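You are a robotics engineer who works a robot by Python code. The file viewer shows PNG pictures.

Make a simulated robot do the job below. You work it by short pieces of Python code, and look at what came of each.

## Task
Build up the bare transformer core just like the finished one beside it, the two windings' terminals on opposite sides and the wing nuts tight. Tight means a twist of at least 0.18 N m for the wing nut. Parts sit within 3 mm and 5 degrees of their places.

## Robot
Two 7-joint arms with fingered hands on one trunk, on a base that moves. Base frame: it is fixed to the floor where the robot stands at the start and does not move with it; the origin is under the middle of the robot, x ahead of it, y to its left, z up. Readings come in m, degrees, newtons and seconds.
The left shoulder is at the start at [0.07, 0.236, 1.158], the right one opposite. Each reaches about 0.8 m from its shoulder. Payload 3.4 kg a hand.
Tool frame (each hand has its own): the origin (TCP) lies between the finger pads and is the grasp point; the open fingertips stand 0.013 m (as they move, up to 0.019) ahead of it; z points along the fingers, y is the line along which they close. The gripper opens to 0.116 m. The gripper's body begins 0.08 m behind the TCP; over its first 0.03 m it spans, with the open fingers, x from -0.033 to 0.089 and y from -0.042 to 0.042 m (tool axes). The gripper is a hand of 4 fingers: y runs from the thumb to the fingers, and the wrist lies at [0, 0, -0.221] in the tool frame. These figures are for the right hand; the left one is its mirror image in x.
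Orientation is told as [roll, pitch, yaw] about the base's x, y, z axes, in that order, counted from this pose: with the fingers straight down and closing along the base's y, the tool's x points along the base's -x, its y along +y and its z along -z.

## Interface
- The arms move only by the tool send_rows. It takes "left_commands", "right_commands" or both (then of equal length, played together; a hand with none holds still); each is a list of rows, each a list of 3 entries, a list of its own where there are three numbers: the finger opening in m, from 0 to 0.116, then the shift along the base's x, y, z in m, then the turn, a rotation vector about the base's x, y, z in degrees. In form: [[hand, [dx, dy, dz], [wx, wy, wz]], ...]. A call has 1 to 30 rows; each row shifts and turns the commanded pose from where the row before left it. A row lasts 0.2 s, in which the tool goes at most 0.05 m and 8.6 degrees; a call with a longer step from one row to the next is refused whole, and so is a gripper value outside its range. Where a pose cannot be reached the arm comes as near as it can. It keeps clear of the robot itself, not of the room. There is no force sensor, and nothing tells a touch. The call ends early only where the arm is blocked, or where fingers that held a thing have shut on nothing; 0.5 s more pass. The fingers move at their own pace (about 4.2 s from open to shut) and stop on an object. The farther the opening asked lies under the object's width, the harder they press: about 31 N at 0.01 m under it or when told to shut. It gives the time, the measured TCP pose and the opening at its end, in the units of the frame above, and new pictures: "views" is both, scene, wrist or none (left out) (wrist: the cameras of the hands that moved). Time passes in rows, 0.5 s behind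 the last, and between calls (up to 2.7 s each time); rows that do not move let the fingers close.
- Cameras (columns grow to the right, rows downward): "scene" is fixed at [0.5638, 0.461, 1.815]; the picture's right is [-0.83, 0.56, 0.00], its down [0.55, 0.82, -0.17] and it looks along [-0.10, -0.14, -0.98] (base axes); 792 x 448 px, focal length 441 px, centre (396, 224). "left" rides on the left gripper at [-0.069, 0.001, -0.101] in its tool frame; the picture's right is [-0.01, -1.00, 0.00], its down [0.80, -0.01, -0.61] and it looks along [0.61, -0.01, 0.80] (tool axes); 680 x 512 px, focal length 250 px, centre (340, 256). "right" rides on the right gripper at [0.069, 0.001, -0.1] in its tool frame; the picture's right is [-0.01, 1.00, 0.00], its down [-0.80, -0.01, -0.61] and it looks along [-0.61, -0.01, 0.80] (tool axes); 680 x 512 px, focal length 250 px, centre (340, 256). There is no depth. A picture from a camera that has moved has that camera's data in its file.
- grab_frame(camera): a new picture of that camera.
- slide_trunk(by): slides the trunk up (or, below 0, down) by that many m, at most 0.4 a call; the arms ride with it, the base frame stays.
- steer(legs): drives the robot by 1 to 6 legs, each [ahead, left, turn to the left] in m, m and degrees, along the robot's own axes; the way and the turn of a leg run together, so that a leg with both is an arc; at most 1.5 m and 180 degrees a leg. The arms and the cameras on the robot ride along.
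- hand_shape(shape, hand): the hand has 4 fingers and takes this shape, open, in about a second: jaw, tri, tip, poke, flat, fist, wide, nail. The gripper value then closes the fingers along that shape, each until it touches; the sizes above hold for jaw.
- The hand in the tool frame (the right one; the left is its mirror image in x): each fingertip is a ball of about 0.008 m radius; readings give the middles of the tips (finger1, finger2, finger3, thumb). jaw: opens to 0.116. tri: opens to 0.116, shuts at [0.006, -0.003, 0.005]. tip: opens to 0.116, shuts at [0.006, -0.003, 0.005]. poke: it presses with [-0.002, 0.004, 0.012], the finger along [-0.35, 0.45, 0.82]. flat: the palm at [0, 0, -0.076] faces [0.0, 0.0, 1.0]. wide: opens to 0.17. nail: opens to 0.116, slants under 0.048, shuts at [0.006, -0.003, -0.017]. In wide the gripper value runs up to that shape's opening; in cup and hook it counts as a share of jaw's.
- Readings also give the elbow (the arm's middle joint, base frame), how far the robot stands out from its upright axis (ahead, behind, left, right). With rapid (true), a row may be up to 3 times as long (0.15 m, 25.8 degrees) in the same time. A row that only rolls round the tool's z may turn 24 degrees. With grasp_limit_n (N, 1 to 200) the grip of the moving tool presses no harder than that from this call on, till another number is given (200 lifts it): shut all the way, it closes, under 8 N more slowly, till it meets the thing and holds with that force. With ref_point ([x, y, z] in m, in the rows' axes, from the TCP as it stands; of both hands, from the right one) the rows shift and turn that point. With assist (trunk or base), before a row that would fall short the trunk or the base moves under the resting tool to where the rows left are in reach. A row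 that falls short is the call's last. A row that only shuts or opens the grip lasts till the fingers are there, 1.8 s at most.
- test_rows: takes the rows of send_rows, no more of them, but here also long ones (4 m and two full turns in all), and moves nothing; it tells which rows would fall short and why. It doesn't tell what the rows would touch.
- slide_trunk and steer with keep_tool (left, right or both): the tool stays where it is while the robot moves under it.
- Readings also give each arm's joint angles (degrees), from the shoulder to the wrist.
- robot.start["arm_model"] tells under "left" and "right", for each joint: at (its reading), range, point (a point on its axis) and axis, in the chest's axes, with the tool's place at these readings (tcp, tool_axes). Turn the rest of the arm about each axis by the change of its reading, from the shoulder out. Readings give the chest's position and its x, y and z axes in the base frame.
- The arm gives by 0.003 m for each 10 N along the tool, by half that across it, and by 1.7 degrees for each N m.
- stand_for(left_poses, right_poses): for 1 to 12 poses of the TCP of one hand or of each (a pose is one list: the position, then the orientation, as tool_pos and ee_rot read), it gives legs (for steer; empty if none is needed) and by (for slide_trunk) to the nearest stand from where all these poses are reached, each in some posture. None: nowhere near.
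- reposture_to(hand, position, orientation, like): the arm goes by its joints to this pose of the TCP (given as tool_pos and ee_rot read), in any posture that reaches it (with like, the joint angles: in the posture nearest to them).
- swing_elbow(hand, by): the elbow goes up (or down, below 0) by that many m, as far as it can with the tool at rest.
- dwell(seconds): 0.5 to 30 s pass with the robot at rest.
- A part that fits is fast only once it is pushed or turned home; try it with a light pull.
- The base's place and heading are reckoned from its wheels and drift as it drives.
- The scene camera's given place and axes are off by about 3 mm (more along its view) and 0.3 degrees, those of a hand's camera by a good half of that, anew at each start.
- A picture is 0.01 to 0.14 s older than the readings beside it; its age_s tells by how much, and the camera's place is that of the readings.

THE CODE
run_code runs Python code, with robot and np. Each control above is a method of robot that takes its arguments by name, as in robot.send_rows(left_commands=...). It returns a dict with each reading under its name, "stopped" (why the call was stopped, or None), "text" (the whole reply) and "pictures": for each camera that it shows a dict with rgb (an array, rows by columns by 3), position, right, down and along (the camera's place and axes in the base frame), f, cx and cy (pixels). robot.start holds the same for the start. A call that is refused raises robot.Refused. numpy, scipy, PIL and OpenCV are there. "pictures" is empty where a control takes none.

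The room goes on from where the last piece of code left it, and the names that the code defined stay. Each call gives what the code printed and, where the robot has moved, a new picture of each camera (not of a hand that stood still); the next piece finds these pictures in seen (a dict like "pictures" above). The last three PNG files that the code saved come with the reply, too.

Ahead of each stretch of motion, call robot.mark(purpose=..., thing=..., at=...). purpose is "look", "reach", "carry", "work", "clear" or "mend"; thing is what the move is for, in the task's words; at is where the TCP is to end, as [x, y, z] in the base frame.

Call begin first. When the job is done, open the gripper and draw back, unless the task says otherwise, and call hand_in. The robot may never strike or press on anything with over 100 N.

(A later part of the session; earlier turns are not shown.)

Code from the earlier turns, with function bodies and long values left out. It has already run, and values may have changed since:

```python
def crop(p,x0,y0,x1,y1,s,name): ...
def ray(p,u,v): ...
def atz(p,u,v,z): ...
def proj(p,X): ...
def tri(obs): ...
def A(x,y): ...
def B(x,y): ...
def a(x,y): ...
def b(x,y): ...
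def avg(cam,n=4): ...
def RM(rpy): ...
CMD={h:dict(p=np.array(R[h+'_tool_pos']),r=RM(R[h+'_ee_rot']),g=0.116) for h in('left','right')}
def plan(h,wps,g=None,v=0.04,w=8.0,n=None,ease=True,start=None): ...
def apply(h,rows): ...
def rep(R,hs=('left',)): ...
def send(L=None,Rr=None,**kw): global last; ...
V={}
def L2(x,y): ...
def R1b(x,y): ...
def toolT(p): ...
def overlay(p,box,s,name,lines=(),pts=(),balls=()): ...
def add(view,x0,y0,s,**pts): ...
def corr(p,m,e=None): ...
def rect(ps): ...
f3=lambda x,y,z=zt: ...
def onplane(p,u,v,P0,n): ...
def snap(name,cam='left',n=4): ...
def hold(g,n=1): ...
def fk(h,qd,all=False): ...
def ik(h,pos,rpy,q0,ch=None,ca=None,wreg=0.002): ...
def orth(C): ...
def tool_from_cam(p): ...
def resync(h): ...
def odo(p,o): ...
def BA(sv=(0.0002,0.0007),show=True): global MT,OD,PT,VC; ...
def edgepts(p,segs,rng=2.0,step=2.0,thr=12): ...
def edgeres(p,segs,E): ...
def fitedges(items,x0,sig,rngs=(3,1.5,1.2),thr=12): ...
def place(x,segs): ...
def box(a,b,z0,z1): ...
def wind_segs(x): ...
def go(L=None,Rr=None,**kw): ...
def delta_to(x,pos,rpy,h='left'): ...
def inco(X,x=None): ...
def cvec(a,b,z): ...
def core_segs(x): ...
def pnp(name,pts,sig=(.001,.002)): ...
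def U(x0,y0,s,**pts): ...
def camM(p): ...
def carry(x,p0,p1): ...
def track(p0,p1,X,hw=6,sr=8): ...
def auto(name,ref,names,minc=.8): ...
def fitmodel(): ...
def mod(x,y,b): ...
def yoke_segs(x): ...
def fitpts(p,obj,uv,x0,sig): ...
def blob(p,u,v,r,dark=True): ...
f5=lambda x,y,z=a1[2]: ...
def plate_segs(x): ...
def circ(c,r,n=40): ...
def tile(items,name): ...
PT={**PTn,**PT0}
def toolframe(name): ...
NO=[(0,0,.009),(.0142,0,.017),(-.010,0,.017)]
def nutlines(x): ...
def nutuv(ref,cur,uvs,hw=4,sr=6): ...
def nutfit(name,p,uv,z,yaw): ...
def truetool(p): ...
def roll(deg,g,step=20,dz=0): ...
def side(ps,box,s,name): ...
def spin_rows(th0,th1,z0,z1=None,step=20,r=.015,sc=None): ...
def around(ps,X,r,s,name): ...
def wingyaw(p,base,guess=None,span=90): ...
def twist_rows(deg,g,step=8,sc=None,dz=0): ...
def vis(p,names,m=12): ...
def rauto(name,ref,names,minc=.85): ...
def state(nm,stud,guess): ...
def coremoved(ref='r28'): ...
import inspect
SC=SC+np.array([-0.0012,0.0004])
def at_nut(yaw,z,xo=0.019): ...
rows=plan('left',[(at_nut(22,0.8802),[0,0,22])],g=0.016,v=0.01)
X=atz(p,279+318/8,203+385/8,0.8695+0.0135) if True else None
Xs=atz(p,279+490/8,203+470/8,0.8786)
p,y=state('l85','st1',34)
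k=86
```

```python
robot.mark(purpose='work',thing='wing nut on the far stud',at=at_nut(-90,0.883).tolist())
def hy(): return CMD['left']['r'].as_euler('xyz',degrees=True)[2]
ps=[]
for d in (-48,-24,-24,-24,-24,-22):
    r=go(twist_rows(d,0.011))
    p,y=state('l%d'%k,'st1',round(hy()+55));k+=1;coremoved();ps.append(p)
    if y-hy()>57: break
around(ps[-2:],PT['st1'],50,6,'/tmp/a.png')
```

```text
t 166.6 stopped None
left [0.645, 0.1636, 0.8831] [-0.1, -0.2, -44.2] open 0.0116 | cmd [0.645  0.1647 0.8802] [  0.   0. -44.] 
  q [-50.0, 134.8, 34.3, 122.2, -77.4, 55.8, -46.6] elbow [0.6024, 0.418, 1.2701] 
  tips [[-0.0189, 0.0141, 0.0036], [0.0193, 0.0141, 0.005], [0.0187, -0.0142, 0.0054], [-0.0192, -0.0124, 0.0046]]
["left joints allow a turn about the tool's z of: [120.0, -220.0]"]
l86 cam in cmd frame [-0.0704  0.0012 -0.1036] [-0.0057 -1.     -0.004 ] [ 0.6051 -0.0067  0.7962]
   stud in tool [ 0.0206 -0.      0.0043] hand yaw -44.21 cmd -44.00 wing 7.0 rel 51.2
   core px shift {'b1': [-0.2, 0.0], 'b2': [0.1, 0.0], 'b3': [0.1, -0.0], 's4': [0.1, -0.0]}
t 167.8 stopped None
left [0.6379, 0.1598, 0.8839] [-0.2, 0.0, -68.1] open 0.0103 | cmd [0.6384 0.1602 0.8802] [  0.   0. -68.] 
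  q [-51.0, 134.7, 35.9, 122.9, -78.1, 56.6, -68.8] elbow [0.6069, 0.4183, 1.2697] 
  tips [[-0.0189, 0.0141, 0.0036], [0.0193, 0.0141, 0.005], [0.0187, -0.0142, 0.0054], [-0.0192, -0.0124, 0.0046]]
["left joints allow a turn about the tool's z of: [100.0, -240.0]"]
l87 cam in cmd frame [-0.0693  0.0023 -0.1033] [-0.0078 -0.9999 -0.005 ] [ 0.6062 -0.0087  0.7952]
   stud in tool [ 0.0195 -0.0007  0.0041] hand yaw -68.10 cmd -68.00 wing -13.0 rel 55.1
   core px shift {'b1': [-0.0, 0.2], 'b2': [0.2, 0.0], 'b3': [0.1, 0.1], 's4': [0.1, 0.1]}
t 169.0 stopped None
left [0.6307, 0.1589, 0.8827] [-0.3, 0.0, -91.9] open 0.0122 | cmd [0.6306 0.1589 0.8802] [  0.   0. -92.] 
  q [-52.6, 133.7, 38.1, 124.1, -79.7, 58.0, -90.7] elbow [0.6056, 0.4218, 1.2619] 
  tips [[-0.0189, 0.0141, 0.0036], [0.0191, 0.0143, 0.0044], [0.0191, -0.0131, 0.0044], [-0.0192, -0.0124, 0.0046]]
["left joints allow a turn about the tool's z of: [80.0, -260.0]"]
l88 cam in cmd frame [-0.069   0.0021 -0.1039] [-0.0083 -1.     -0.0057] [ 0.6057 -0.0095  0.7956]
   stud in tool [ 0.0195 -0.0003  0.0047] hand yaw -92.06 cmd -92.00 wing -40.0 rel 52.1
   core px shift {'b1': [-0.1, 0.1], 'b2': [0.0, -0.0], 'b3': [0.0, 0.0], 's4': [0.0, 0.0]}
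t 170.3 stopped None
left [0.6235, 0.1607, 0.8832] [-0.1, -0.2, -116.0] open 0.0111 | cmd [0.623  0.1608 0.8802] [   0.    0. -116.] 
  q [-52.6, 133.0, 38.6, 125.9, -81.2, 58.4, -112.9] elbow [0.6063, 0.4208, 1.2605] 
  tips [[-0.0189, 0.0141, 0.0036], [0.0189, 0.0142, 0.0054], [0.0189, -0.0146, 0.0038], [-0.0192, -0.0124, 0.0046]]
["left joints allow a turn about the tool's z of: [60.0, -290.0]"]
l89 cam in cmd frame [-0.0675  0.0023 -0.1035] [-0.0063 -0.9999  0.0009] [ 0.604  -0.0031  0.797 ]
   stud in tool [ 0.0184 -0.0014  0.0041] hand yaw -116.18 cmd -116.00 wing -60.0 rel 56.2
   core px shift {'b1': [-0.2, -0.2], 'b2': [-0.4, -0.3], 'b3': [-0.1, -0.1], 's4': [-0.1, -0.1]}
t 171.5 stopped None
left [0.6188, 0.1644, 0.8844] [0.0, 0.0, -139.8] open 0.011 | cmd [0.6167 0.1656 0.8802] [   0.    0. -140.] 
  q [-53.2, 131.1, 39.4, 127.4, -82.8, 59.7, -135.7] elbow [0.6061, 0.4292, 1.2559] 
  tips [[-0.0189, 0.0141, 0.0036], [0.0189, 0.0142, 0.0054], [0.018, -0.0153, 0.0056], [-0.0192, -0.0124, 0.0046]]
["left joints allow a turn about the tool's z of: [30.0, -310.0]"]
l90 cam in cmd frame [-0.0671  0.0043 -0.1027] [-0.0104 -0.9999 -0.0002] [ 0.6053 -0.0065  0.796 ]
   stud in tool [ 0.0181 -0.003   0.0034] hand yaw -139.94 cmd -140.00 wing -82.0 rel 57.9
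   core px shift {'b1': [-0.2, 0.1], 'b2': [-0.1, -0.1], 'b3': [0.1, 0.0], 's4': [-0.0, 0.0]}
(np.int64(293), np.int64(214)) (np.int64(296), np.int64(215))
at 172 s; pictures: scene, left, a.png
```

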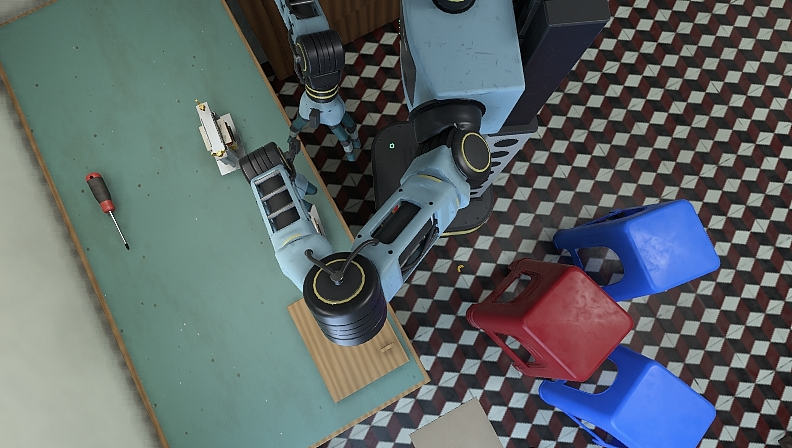

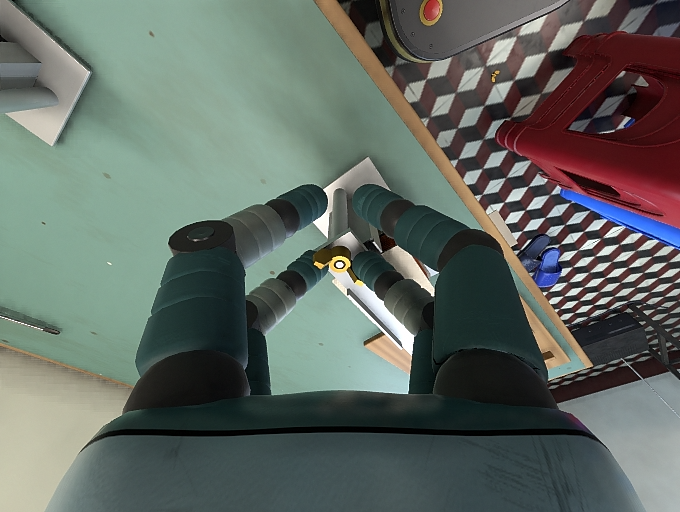

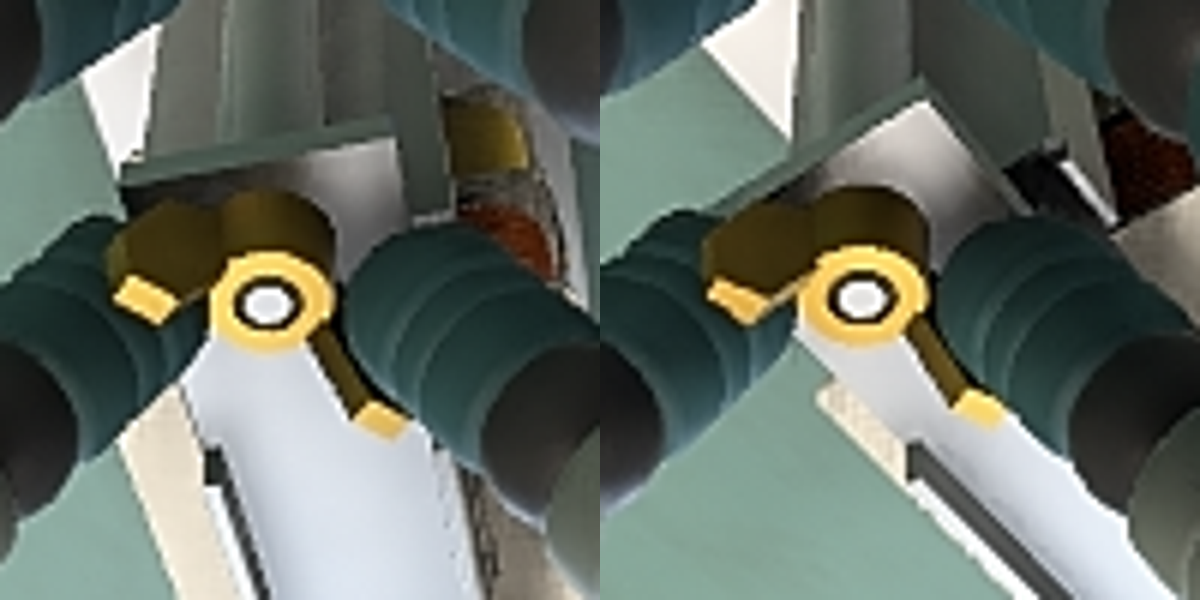

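```python
ps=[]
for d in (-13,-13):
    r=go(twist_rows(d,0.011))
    p,y=state('l%d'%k,'st1',round(hy()+60));k+=1;coremoved();ps.append(p)
    if y-hy()>66: break
around(ps[-2:],PT['st1'],50,6,'/tmp/a.png')
```

```text
t 172.4 stopped None
left [0.6159, 0.1669, 0.8835] [0.1, -0.2, -152.8] open 0.0112 | cmd [0.6144 0.1692 0.8802] [   0.    0. -153.] 
  q [-52.8, 130.0, 39.0, 128.5, -83.6, 59.9, -148.4] elbow [0.6055, 0.4349, 1.2526] 
  tips [[-0.0189, 0.0141, 0.0036], [0.0189, 0.0142, 0.0054], [0.018, -0.0153, 0.0056], [-0.0192, -0.0124, 0.0046]]
["left joints allow a turn about the tool's z of: [20.0, -320.0]"]
l91 cam in cmd frame [-0.0671  0.0027 -0.1024] [-0.0104 -0.9999  0.0016] [ 0.6058 -0.0049  0.7956]
   stud in tool [ 0.0181 -0.0017  0.0032] hand yaw -152.95 cmd -153.00 wing -92.0 rel 60.9
   core px shift {'b1': [-0.1, 0.0], 'b2': [0.0, -0.1], 'b3': [0.2, 0.0], 's4': [0.0, 0.0]}
t 173.4 stopped None
left [0.6145, 0.1727, 0.8833] [-0.1, 0.3, -165.5] open 0.0111 | cmd [0.6129 0.1733 0.8802] [   0.    0. -166.] 
  q [-52.4, 129.5, 38.6, 129.3, -84.3, 60.3, -160.6] elbow [0.6034, 0.4395, 1.2554] 
  tips [[-0.0189, 0.0141, 0.0036], [0.0189, 0.0142, 0.0054], [0.018, -0.0153, 0.0056], [-0.0192, -0.0124, 0.0046]]
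["left joints allow a turn about the tool's z of: [10.0, -340.0]"]
l92 cam in cmd frame [-0.0677  0.002  -0.1026] [-0.0166 -0.9998 -0.0007] [ 0.611  -0.0106  0.7916]
   stud in tool [ 0.0181 -0.0003  0.004 ] hand yaw -165.59 cmd -166.00 wing -103.0 rel 62.6
   core px shift {'b1': [0.1, 0.1], 'b2': [0.1, -0.0], 'b3': [0.2, 0.0], 's4': [0.0, 0.0]}
(np.int64(293), np.int64(215)) (np.int64(291), np.int64(214))
at 173 s; pictures: scene, left, a.png
```

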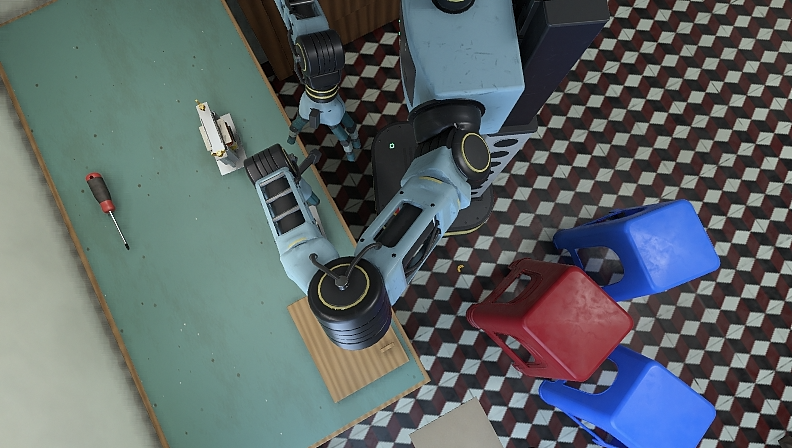

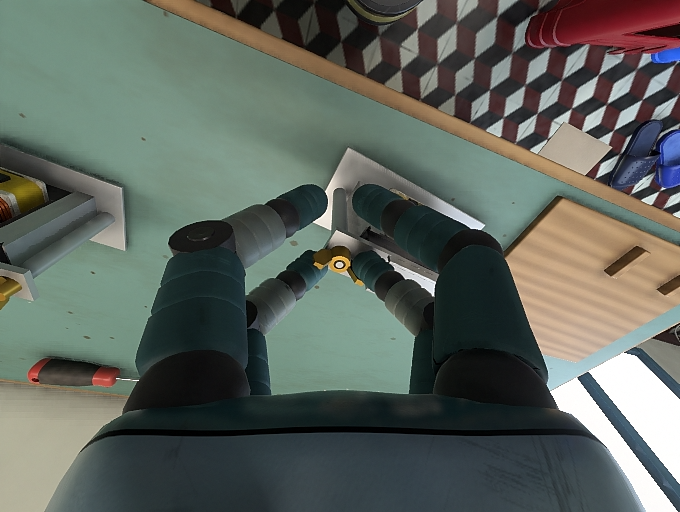

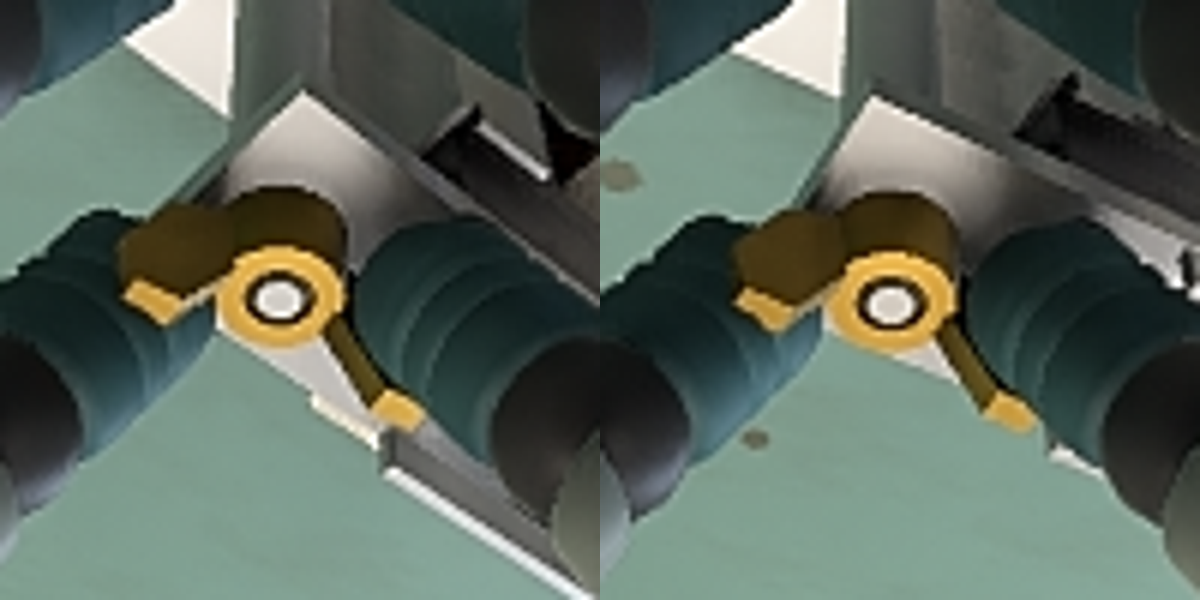

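```python
for d in (-8,-16,-24,-40):
    print(d,robot.test_rows(left_commands=twist_rows(d,0.011))['text'][:300])
print(robot.start['arm_model']['left'])
```

```text
-8 every row is in reach
left fingertips at the last pose, as now bent (base frame): [[0.595, 0.159, 0.879], [0.633, 0.163, 0.878], [0.63, 0.192, 0.879], [0.592, 0.186, 0.879]]
-16 left hand would fall short: row 2 (row 2: joint 7 at its end (1 is at the shoulder); short by 0.0 m and 5.0 degrees; another posture of the arm reaches the last pose; with assist the robot looks for a place from which the rows are in reach)
left fingertips at the last pose, as now bent (base frame):
-24 left hand would fall short: row 2, 3 (row 2: joint 7 at its end (1 is at the shoulder); short by 0.0 m and 5.0 degrees; another posture of the arm reaches the last pose; with assist the robot looks for a place from which the rows are in reach)
left fingertips at the last pose, as now bent (base fram
-40 left hand would fall short: row 2, 3, 4, 5 (row 2: joint 7 at its end (1 is at the shoulder); short by 0.0 m and 5.0 degrees; another posture of the arm reaches the last pose; with assist the robot looks for a place from which the rows are in reach)
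left fingertips at the last pose, as now bent (bas
{'at': [42.12, 116.94, -15.53, 127.96, -55.93, 99.35, -62.69], 'range': [[-66.0, 170.0], [-23.0, 147.0], [-147.0, 147.0], [2.0, 144.0], [-164.0, 164.0], [-115.0, 115.0], [-172.0, 172.0]], 'point': [[0.0676, 0.1672, 0.0005], [0.0676, 0.2341, 0.0006], [0.0426, 0.3072, 0.0283], [0.0094, 0.4812, 0.1063], [0.103, 0.4595, 0.1382], [0.2838, 0.366, 0.172], [0.284, 0.3662, 0.1171]], 'axis': [[0.0, -1.0, -0.0017], [0.7404, -0.0011, 0.6722], [0.3045, -0.8909, -0.3369], [0.3791, 0.4379, -0.8152], [-0.8763, 0.4529, -0.1642], [0.4586, 0.8886, 0.0035], [-0.0032, -0.0023, 1.0]], 'slides': [False, False, False, False, False, False, False], 'tcp': [0.2846, 0.3666, -0.0494], 'tool_axes': [[-1.0, -0.0002, -0.0032], [-0.0002, 1.0, 0.0023], [0.0032, 0.0023, -1.0]]}
at 173 s; pictures: scene
```

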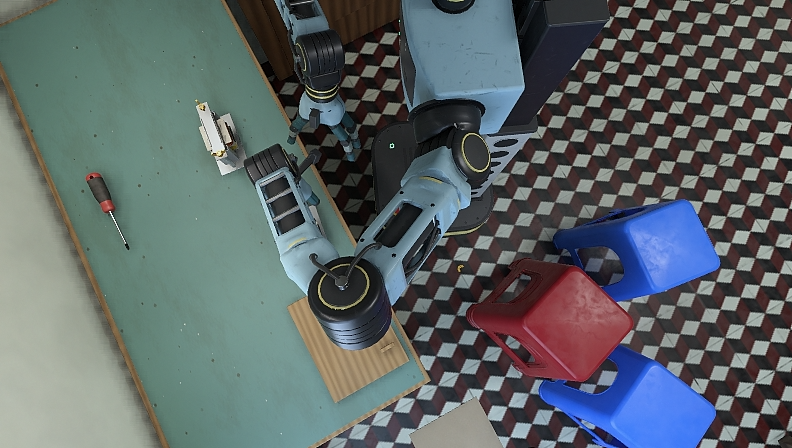

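```python
r=go(twist_rows(-9,0.011))
p,y=state('l%d'%k,'st1',round(hy()+63));k+=1;coremoved()
robot.mark(purpose='reach',thing='wing nut on the far stud',at=at_nut(24,0.883).tolist())
rows=twist_rows(22,0.011)+[[0.011,[0,0,0.012],[0,0,0]]]*2
r=go(rows)
d=np.r_[at_nut(24,0)[:2]-CMD['left']['p'][:2],0]/2
r=go(roll(161,0.011,step=23)+[[0.011,d.tolist(),[0,0,8]] for i in range(2)])
p,y=state('l%d'%k,'st1',69);k+=1
around([p],PT['st1'],60,8,'/tmp/a.png')
```

```text
t 174.4 stopped None
left [0.6144, 0.1748, 0.8846] [-0.3, 0.0, -174.5] open 0.0112 | cmd [0.6124 0.1762 0.8802] [   0.    0. -175.] 
  q [-53.5, 128.1, 39.7, 129.5, -84.9, 61.7, -169.9] elbow [0.6029, 0.4432, 1.2514] 
  tips [[-0.0189, 0.0141, 0.0036], [0.0189, 0.0142, 0.0054], [0.018, -0.0153, 0.0056], [-0.0192, -0.0124, 0.0046]]
["left joints allow a turn about the tool's z of: [0.0, -350.0]"]
l93 cam in cmd frame [-0.0664  0.0029 -0.1033] [-0.0168 -0.9999 -0.0057] [ 0.6072 -0.0148  0.7944]
   stud in tool [ 0.0174 -0.0008  0.0043] hand yaw -174.58 cmd -175.00 wing -111.0 rel 63.6
   core px shift {'b1': [-0.2, -0.0], 'b2': [0.1, -0.1], 'b3': [0.1, 0.0], 's4': [0.0, -0.0]}
t 176.0 stopped None
left [0.6151, 0.1692, 0.9087] [-0.4, -0.2, -153.2] open 0.0114 | cmd [0.6144 0.1692 0.9042] [   0.    0. -153.] 
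  q [-49.7, 128.7, 40.7, 129.0, -79.6, 63.6, -150.6] elbow [0.5988, 0.443, 1.2617] 
  tips [[-0.0189, 0.0141, 0.0036], [0.0188, 0.0124, 0.0037], [0.0188, -0.012, 0.0044], [-0.0192, -0.0124, 0.0046]]
["left joints allow a turn about the tool's z of: [20.0, -330.0]"]
t 178.4 stopped None
left [0.6489, 0.1852, 0.908] [0.1, 0.1, 23.8] open 0.0113 | cmd [0.6487 0.1856 0.9042] [ 0.  0. 24.] 
  q [-41.8, 131.1, 29.8, 124.5, -74.1, 58.3, 16.8] elbow [0.5857, 0.4458, 1.2859] 
  tips [[-0.0189, 0.0141, 0.0036], [0.0192, 0.0126, 0.0033], [0.0191, -0.0128, 0.0032], [-0.0192, -0.0124, 0.0046]]
["left joints allow a turn about the tool's z of: [190.0, -160.0]"]
l94 cam in cmd frame [-0.0696  0.0012 -0.1031] [-0.0061 -0.9999  0.0003] [ 0.6089 -0.0034  0.7932]
   stud in tool [ 0.0192 -0.0012  0.0282] hand yaw 23.81 cmd 24.00 wing 69.0 rel 45.2
(np.int64(282), np.int64(181))
at 178 s; pictures: scene, left, a.png
```

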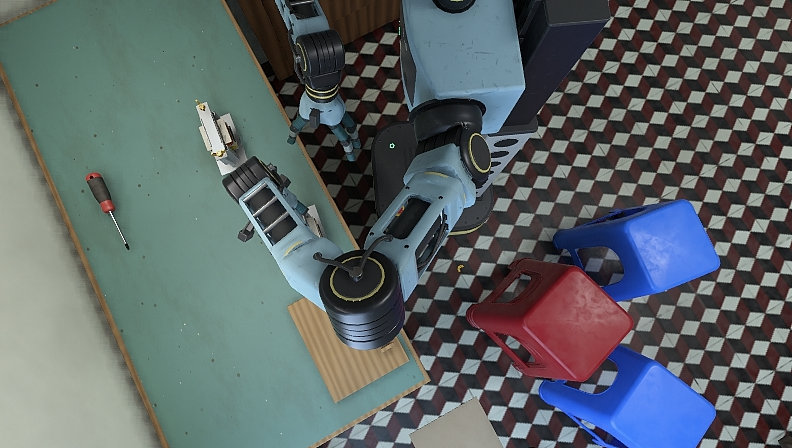

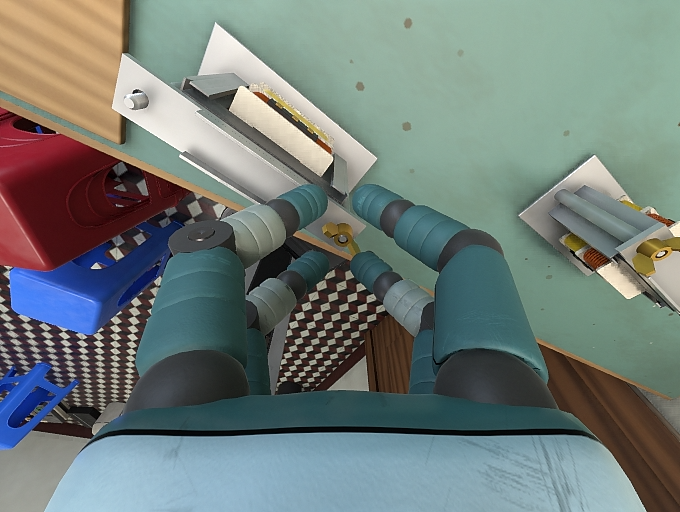

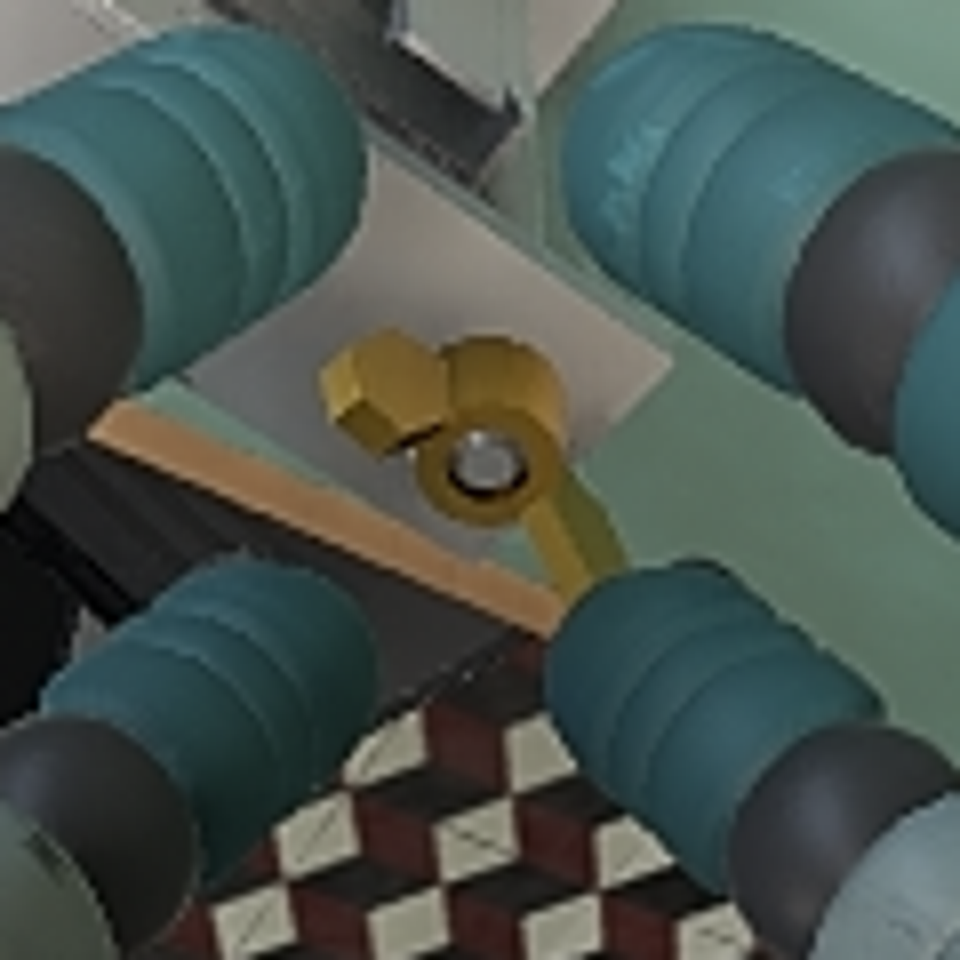

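```python
r=go(plan('left',[(at_nut(24,0.8802),[0,0,24])],g=0.011,v=0.01))
robot.mark(purpose='work',thing='wing nut on the far stud',at=at_nut(-50,0.883).tolist())
ps=[]
for d in (-28,-16,-16):
    r=go(twist_rows(d,0.011))
    p,y=state('l%d'%k,'st1',round(hy()+65));k+=1;coremoved();ps.append(p)
    if y-hy()>70: break
around(ps[-2:],PT['st1'],50,6,'/tmp/a.png')
```

```text
t 179.6 stopped None
left [0.6511, 0.1845, 0.8845] [0.1, 0.1, 23.6] open 0.0113 | cmd [0.6487 0.1856 0.8802] [ 0.  0. 24.] 
  q [-45.6, 133.0, 28.8, 123.6, -76.9, 54.6, 18.2] elbow [0.5946, 0.4303, 1.2786] 
  tips [[-0.0189, 0.0141, 0.0036], [0.0192, 0.0126, 0.0033], [0.0194, -0.0137, 0.0042], [-0.0192, -0.0124, 0.0046]]
["left joints allow a turn about the tool's z of: [190.0, -160.0]"]
t 181.0 stopped None
left [0.6522, 0.1764, 0.8852] [-0.1, 0.1, -3.3] open 0.0114 | cmd [0.6503 0.1765 0.8802] [ 0.  0. -4.] 
  q [-48.6, 132.4, 32.6, 122.5, -77.9, 56.4, -7.7] elbow [0.6015, 0.4315, 1.2686] 
  tips [[-0.0189, 0.0141, 0.0036], [0.0195, 0.0164, 0.0049], [0.019, -0.0149, 0.0043], [-0.0192, -0.0124, 0.0046]]
["left joints allow a turn about the tool's z of: [160.0, -180.0]"]
l95 cam in cmd frame [-0.0709  0.0015 -0.1046] [-0.0223 -0.9998 -0.003 ] [ 0.6057 -0.0159  0.7955]
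   stud in tool [0.0209 0.0006 0.0054] hand yaw -3.27 cmd -4.00 wing 57.0 rel 60.3
   core px shift {'b1': [-0.2, -0.0], 'b2': [-0.1, -0.2], 'b3': [-0.0, -0.0], 's4': [-0.0, -0.0]}
t 182.1 stopped None
left [0.6505, 0.1714, 0.8847] [-0.1, 0.2, -18.9] open 0.0118 | cmd [0.6492 0.1714 0.8802] [  0.   0. -20.] 
  q [-50.0, 133.0, 34.2, 121.7, -77.6, 56.9, -23.0] elbow [0.6003, 0.4261, 1.2679] 
  tips [[-0.0189, 0.0141, 0.0036], [0.0195, 0.0164, 0.0049], [0.019, -0.0149, 0.0043], [-0.0192, -0.0124, 0.0046]]
["left joints allow a turn about the tool's z of: [150.0, -200.0]"]
l96 cam in cmd frame [-0.0706  0.0022 -0.104 ] [-0.0292 -0.9996 -0.0016] [ 0.6093 -0.0191  0.7927]
   stud in tool [0.0202 0.0005 0.0052] hand yaw -18.87 cmd -20.00 wing 47.0 rel 65.9
   core px shift {'b1': [-0.1, -0.1], 'b2': [-0.2, -0.0], 'b3': [-0.1, 0.0], 's4': [-0.1, -0.0]}
t 183.1 stopped None
left [0.6482, 0.1655, 0.8843] [-0.1, 0.2, -34.9] open 0.0115 | cmd [0.6467 0.1667 0.8802] [  0.   0. -36.] 
  q [-50.9, 133.5, 35.4, 121.6, -77.7, 57.4, -38.1] elbow [0.6034, 0.4205, 1.2673] 
  tips [[-0.0189, 0.0141, 0.0036], [0.0195, 0.0164, 0.0049], [0.019, -0.0149, 0.0043], [-0.0192, -0.0124, 0.0046]]
["left joints allow a turn about the tool's z of: [130.0, -210.0]"]
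l97 cam in cmd frame [-0.072   0.0039 -0.1037] [-0.0251 -0.9998 -0.0026] [ 0.61   -0.0175  0.7922]
   stud in tool [ 0.0215 -0.0012  0.005 ] hand yaw -35.10 cmd -36.00 wing 27.0 rel 62.1
   core px shift {'b1': [0.6, 0.0], 'b2': [0.1, -0.1], 'b3': [0.1, 0.0], 's4': [0.1, 0.0]}
(np.int64(289), np.int64(216)) (np.int64(292), np.int64(218))
at 183 s; pictures: scene, left, a.png
```

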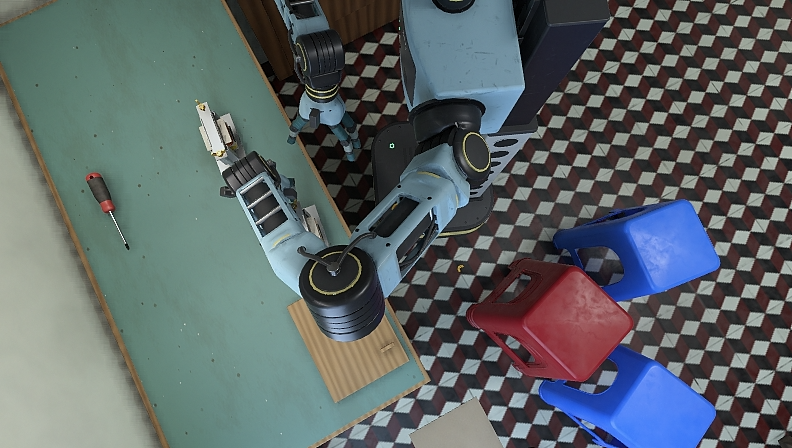

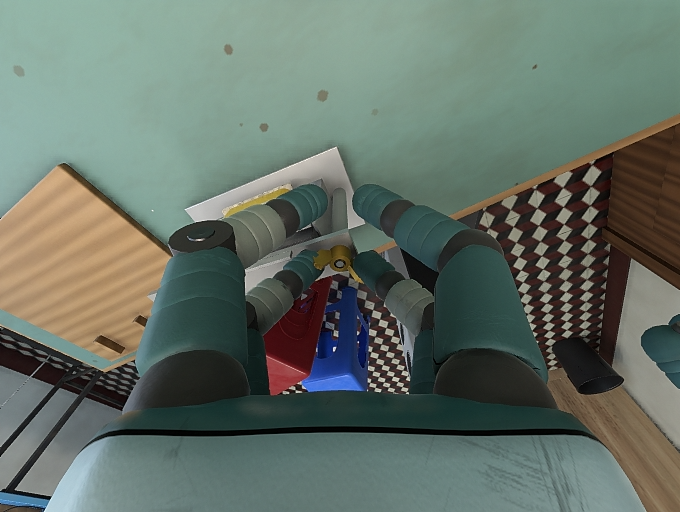

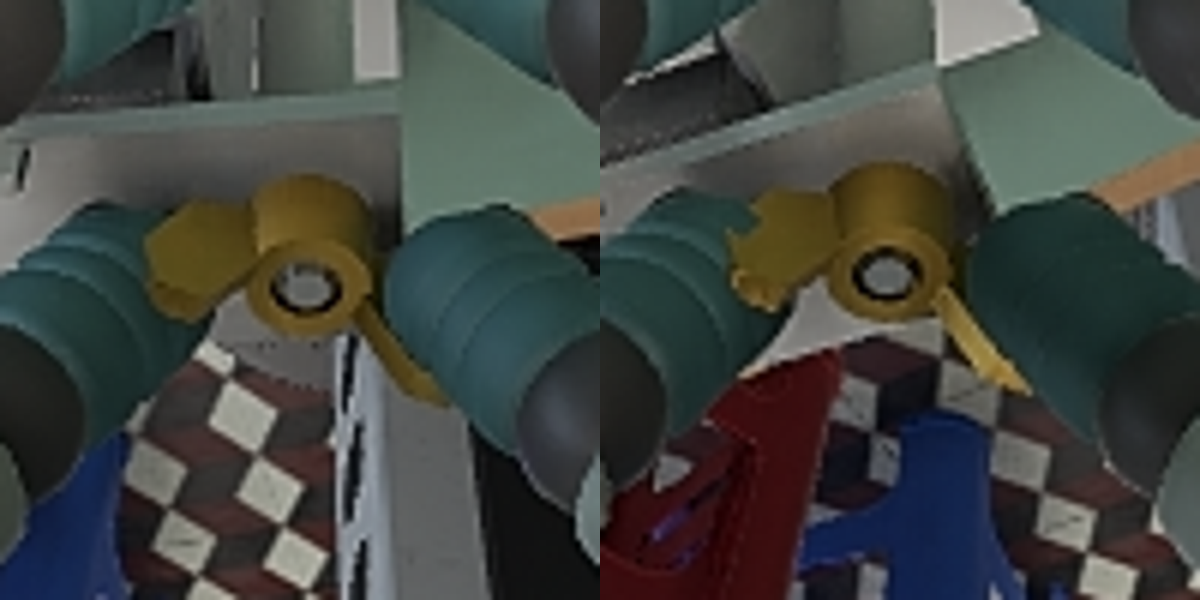

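```python
r=go(twist_rows(-14,0.011,step=7))
p,y=state('l%d'%k,'st1',round(hy()+70));k+=1;coremoved();ps.append(p)
around(ps[-2:],PT['st1'],50,6,'/tmp/a.png')
```

```text
t 184.2 stopped None
left [0.6441, 0.1628, 0.8844] [-0.2, 0.2, -48.6] open 0.0114 | cmd [0.6435 0.1633 0.8802] [  0.   0. -50.] 
  q [-51.7, 133.9, 36.5, 121.8, -78.0, 57.6, -50.7] elbow [0.6047, 0.4213, 1.265] 
  tips [[-0.0189, 0.0141, 0.0036], [0.0195, 0.0164, 0.0049], [0.019, -0.0149, 0.0043], [-0.0192, -0.0124, 0.0046]]
["left joints allow a turn about the tool's z of: [120.0, -230.0]"]
l98 cam in cmd frame [-0.0709  0.0039 -0.1028] [-0.0324 -0.9996 -0.0042] [ 0.6103 -0.0232  0.7919]
   stud in tool [ 0.0205 -0.0003  0.0041] hand yaw -48.69 cmd -50.00 wing 3.0 rel 51.7
   core px shift {'b1': [0.8, -0.3], 'b2': [0.1, -0.9], 'b3': [-0.8, 0.3], 's4': [-0.1, -0.0]}
(np.int64(292), np.int64(218)) (np.int64(291), np.int64(217))
at 184 s; pictures: scene, left, a.png
```

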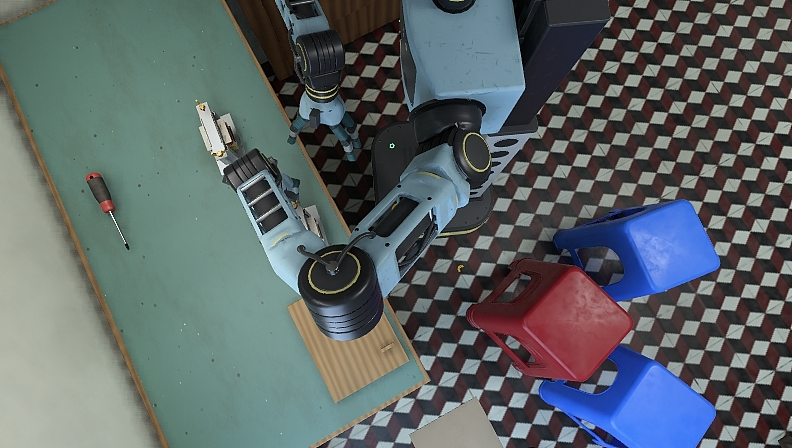

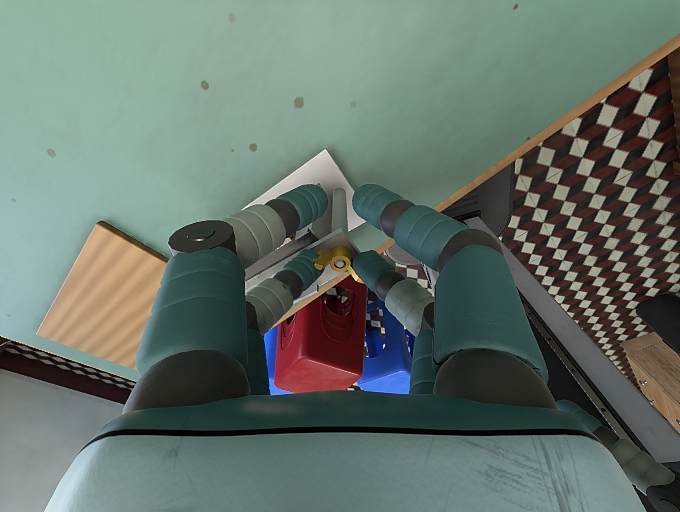

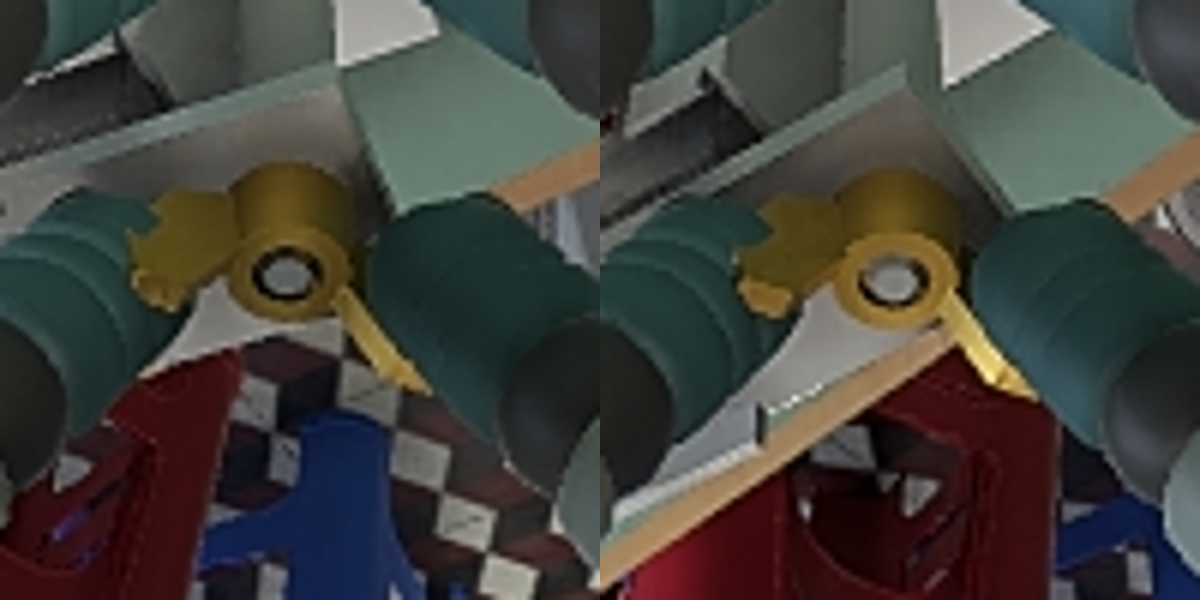

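```python
robot.mark(purpose='clear',thing='wing nut on the far stud',at=[0.649,0.173,0.93])
rows=twist_rows(32,0.011)+[[0.016,[0,0,0.010],[0,0,0]],[0.016,[0,0,0.02],[0,0,0]],[0.016,[0,0,0.02],[0,0,0]]]
r=go(rows)
p,y=state('l%d'%k,'st1',22);k+=1;coremoved()
around([p],PT['st1'],60,8,'/tmp/a.png')
print(V['r82']['position'])
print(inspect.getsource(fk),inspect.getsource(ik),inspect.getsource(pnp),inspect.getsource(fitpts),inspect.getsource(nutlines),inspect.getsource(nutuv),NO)
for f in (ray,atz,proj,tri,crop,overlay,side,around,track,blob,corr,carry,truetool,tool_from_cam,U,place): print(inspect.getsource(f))
```

```text
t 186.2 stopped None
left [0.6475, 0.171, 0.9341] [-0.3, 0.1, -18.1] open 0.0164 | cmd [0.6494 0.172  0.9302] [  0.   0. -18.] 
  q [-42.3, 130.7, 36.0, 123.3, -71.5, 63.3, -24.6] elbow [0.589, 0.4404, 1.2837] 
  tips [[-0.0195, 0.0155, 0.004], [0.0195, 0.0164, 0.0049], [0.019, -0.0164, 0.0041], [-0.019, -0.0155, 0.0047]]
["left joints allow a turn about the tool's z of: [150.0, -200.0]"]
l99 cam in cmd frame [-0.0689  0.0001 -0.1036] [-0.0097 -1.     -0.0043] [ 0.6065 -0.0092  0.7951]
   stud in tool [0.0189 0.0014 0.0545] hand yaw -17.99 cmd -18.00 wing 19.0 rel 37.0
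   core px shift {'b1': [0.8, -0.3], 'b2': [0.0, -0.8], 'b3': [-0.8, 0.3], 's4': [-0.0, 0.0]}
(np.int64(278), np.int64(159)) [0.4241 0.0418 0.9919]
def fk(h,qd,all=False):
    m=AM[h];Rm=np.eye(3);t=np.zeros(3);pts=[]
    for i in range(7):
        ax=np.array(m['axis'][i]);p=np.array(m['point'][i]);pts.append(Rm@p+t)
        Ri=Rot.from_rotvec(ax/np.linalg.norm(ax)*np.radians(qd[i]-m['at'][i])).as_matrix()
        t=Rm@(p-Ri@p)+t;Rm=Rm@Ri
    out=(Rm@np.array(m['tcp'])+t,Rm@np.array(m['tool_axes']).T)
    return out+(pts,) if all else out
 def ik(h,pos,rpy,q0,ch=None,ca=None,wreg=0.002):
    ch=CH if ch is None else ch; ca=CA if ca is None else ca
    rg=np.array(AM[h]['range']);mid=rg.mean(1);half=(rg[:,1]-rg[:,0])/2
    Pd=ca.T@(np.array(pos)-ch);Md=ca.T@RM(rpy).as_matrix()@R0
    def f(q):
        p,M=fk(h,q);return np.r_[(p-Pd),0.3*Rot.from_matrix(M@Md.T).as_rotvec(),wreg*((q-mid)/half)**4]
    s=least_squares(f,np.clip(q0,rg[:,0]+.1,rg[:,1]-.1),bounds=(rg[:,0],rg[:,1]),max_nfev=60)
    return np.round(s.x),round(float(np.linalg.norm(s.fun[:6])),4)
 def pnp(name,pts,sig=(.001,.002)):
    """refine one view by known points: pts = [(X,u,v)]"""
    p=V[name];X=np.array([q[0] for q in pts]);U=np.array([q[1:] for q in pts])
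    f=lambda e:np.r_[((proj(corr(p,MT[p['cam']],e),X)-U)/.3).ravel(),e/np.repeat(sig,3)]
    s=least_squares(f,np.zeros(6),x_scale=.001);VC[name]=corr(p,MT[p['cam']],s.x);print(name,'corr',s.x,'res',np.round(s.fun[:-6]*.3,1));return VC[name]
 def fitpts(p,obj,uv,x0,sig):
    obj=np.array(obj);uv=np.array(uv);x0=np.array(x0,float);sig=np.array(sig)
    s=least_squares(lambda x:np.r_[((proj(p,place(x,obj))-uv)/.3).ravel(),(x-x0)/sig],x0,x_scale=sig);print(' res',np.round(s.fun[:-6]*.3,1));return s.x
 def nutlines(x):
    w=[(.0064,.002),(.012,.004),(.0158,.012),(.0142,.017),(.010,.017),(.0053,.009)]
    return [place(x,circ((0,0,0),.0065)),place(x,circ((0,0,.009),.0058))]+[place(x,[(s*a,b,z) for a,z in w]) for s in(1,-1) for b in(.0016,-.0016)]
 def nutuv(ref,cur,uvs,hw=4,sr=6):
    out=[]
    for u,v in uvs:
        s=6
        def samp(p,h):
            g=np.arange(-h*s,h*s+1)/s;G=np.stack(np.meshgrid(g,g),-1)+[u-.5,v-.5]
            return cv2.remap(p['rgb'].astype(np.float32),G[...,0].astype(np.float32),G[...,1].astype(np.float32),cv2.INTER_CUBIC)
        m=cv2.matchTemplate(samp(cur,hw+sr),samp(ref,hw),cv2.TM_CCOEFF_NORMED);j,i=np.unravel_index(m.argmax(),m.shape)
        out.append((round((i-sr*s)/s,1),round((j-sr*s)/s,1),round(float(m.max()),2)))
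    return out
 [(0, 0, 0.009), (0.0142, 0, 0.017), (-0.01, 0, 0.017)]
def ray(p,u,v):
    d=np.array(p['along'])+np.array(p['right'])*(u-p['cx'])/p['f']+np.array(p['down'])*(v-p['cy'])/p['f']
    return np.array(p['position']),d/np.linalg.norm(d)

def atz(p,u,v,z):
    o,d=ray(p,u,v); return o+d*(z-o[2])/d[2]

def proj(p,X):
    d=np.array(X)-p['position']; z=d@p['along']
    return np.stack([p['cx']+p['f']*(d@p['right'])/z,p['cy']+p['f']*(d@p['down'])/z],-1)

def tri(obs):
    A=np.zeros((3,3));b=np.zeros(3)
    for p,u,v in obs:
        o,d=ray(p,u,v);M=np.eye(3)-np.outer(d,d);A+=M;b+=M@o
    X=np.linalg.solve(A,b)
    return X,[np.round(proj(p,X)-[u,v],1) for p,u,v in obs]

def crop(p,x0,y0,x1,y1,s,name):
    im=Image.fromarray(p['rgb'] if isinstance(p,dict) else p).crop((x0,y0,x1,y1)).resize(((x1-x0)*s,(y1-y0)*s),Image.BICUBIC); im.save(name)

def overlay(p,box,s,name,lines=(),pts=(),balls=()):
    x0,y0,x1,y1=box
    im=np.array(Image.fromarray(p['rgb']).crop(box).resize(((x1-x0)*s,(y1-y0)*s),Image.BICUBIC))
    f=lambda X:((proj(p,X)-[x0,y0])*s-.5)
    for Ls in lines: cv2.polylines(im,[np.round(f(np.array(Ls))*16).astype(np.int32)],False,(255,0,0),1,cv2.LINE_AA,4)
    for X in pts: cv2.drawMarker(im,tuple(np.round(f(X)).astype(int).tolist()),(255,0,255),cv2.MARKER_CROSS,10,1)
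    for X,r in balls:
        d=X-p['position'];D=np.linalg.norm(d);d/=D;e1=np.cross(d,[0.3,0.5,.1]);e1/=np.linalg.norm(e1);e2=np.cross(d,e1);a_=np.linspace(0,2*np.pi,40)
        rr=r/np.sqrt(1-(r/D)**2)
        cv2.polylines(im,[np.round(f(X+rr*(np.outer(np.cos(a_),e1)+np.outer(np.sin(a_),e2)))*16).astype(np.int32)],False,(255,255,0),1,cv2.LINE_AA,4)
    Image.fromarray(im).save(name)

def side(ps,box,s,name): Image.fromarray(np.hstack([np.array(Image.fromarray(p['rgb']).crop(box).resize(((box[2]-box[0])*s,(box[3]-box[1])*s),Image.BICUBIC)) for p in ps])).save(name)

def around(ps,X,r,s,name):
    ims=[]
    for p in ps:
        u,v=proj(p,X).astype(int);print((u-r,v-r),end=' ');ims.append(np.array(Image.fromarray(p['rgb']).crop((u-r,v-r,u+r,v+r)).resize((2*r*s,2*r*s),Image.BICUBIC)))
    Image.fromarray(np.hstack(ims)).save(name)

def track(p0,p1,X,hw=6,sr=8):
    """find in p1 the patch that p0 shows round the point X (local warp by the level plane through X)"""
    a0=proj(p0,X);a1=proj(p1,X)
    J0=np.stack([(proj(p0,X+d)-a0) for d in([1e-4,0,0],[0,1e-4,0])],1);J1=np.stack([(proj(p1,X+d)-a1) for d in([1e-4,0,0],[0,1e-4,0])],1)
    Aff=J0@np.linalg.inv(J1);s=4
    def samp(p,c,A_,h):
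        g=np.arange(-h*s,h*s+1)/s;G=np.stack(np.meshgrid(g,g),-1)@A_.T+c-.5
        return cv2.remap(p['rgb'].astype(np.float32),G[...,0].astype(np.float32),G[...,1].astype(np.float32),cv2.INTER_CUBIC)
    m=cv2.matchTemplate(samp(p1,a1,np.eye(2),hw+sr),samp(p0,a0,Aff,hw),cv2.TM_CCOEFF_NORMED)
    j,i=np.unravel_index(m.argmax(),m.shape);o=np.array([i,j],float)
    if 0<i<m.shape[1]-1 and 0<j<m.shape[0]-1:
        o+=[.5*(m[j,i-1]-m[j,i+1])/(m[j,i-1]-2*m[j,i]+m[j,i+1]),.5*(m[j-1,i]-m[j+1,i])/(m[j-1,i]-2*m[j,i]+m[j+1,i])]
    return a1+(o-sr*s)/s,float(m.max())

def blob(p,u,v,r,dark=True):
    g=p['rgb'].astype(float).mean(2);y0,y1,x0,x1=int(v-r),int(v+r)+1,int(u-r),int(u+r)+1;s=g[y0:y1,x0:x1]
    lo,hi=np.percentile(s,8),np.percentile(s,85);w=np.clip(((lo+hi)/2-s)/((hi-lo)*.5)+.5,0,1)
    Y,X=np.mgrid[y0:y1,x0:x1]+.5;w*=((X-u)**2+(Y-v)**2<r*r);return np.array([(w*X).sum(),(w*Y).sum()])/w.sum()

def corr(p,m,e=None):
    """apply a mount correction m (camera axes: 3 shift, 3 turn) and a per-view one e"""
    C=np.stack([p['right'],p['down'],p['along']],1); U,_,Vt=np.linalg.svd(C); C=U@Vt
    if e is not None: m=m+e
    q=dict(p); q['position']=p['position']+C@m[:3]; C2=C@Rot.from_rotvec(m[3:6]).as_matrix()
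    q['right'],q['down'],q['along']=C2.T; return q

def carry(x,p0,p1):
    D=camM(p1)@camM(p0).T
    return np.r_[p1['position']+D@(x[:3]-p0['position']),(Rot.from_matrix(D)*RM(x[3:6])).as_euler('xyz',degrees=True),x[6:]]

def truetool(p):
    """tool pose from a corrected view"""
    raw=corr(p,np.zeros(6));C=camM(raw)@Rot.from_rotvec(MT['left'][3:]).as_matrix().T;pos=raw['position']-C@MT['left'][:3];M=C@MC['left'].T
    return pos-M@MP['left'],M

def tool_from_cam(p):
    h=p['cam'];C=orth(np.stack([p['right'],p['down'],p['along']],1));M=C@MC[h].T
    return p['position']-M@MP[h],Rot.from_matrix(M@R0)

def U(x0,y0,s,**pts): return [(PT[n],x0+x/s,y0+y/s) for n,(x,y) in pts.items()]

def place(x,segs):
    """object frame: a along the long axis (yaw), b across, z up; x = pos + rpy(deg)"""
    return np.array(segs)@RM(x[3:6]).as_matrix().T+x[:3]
at 186 s; pictures: scene, left, a.png
```

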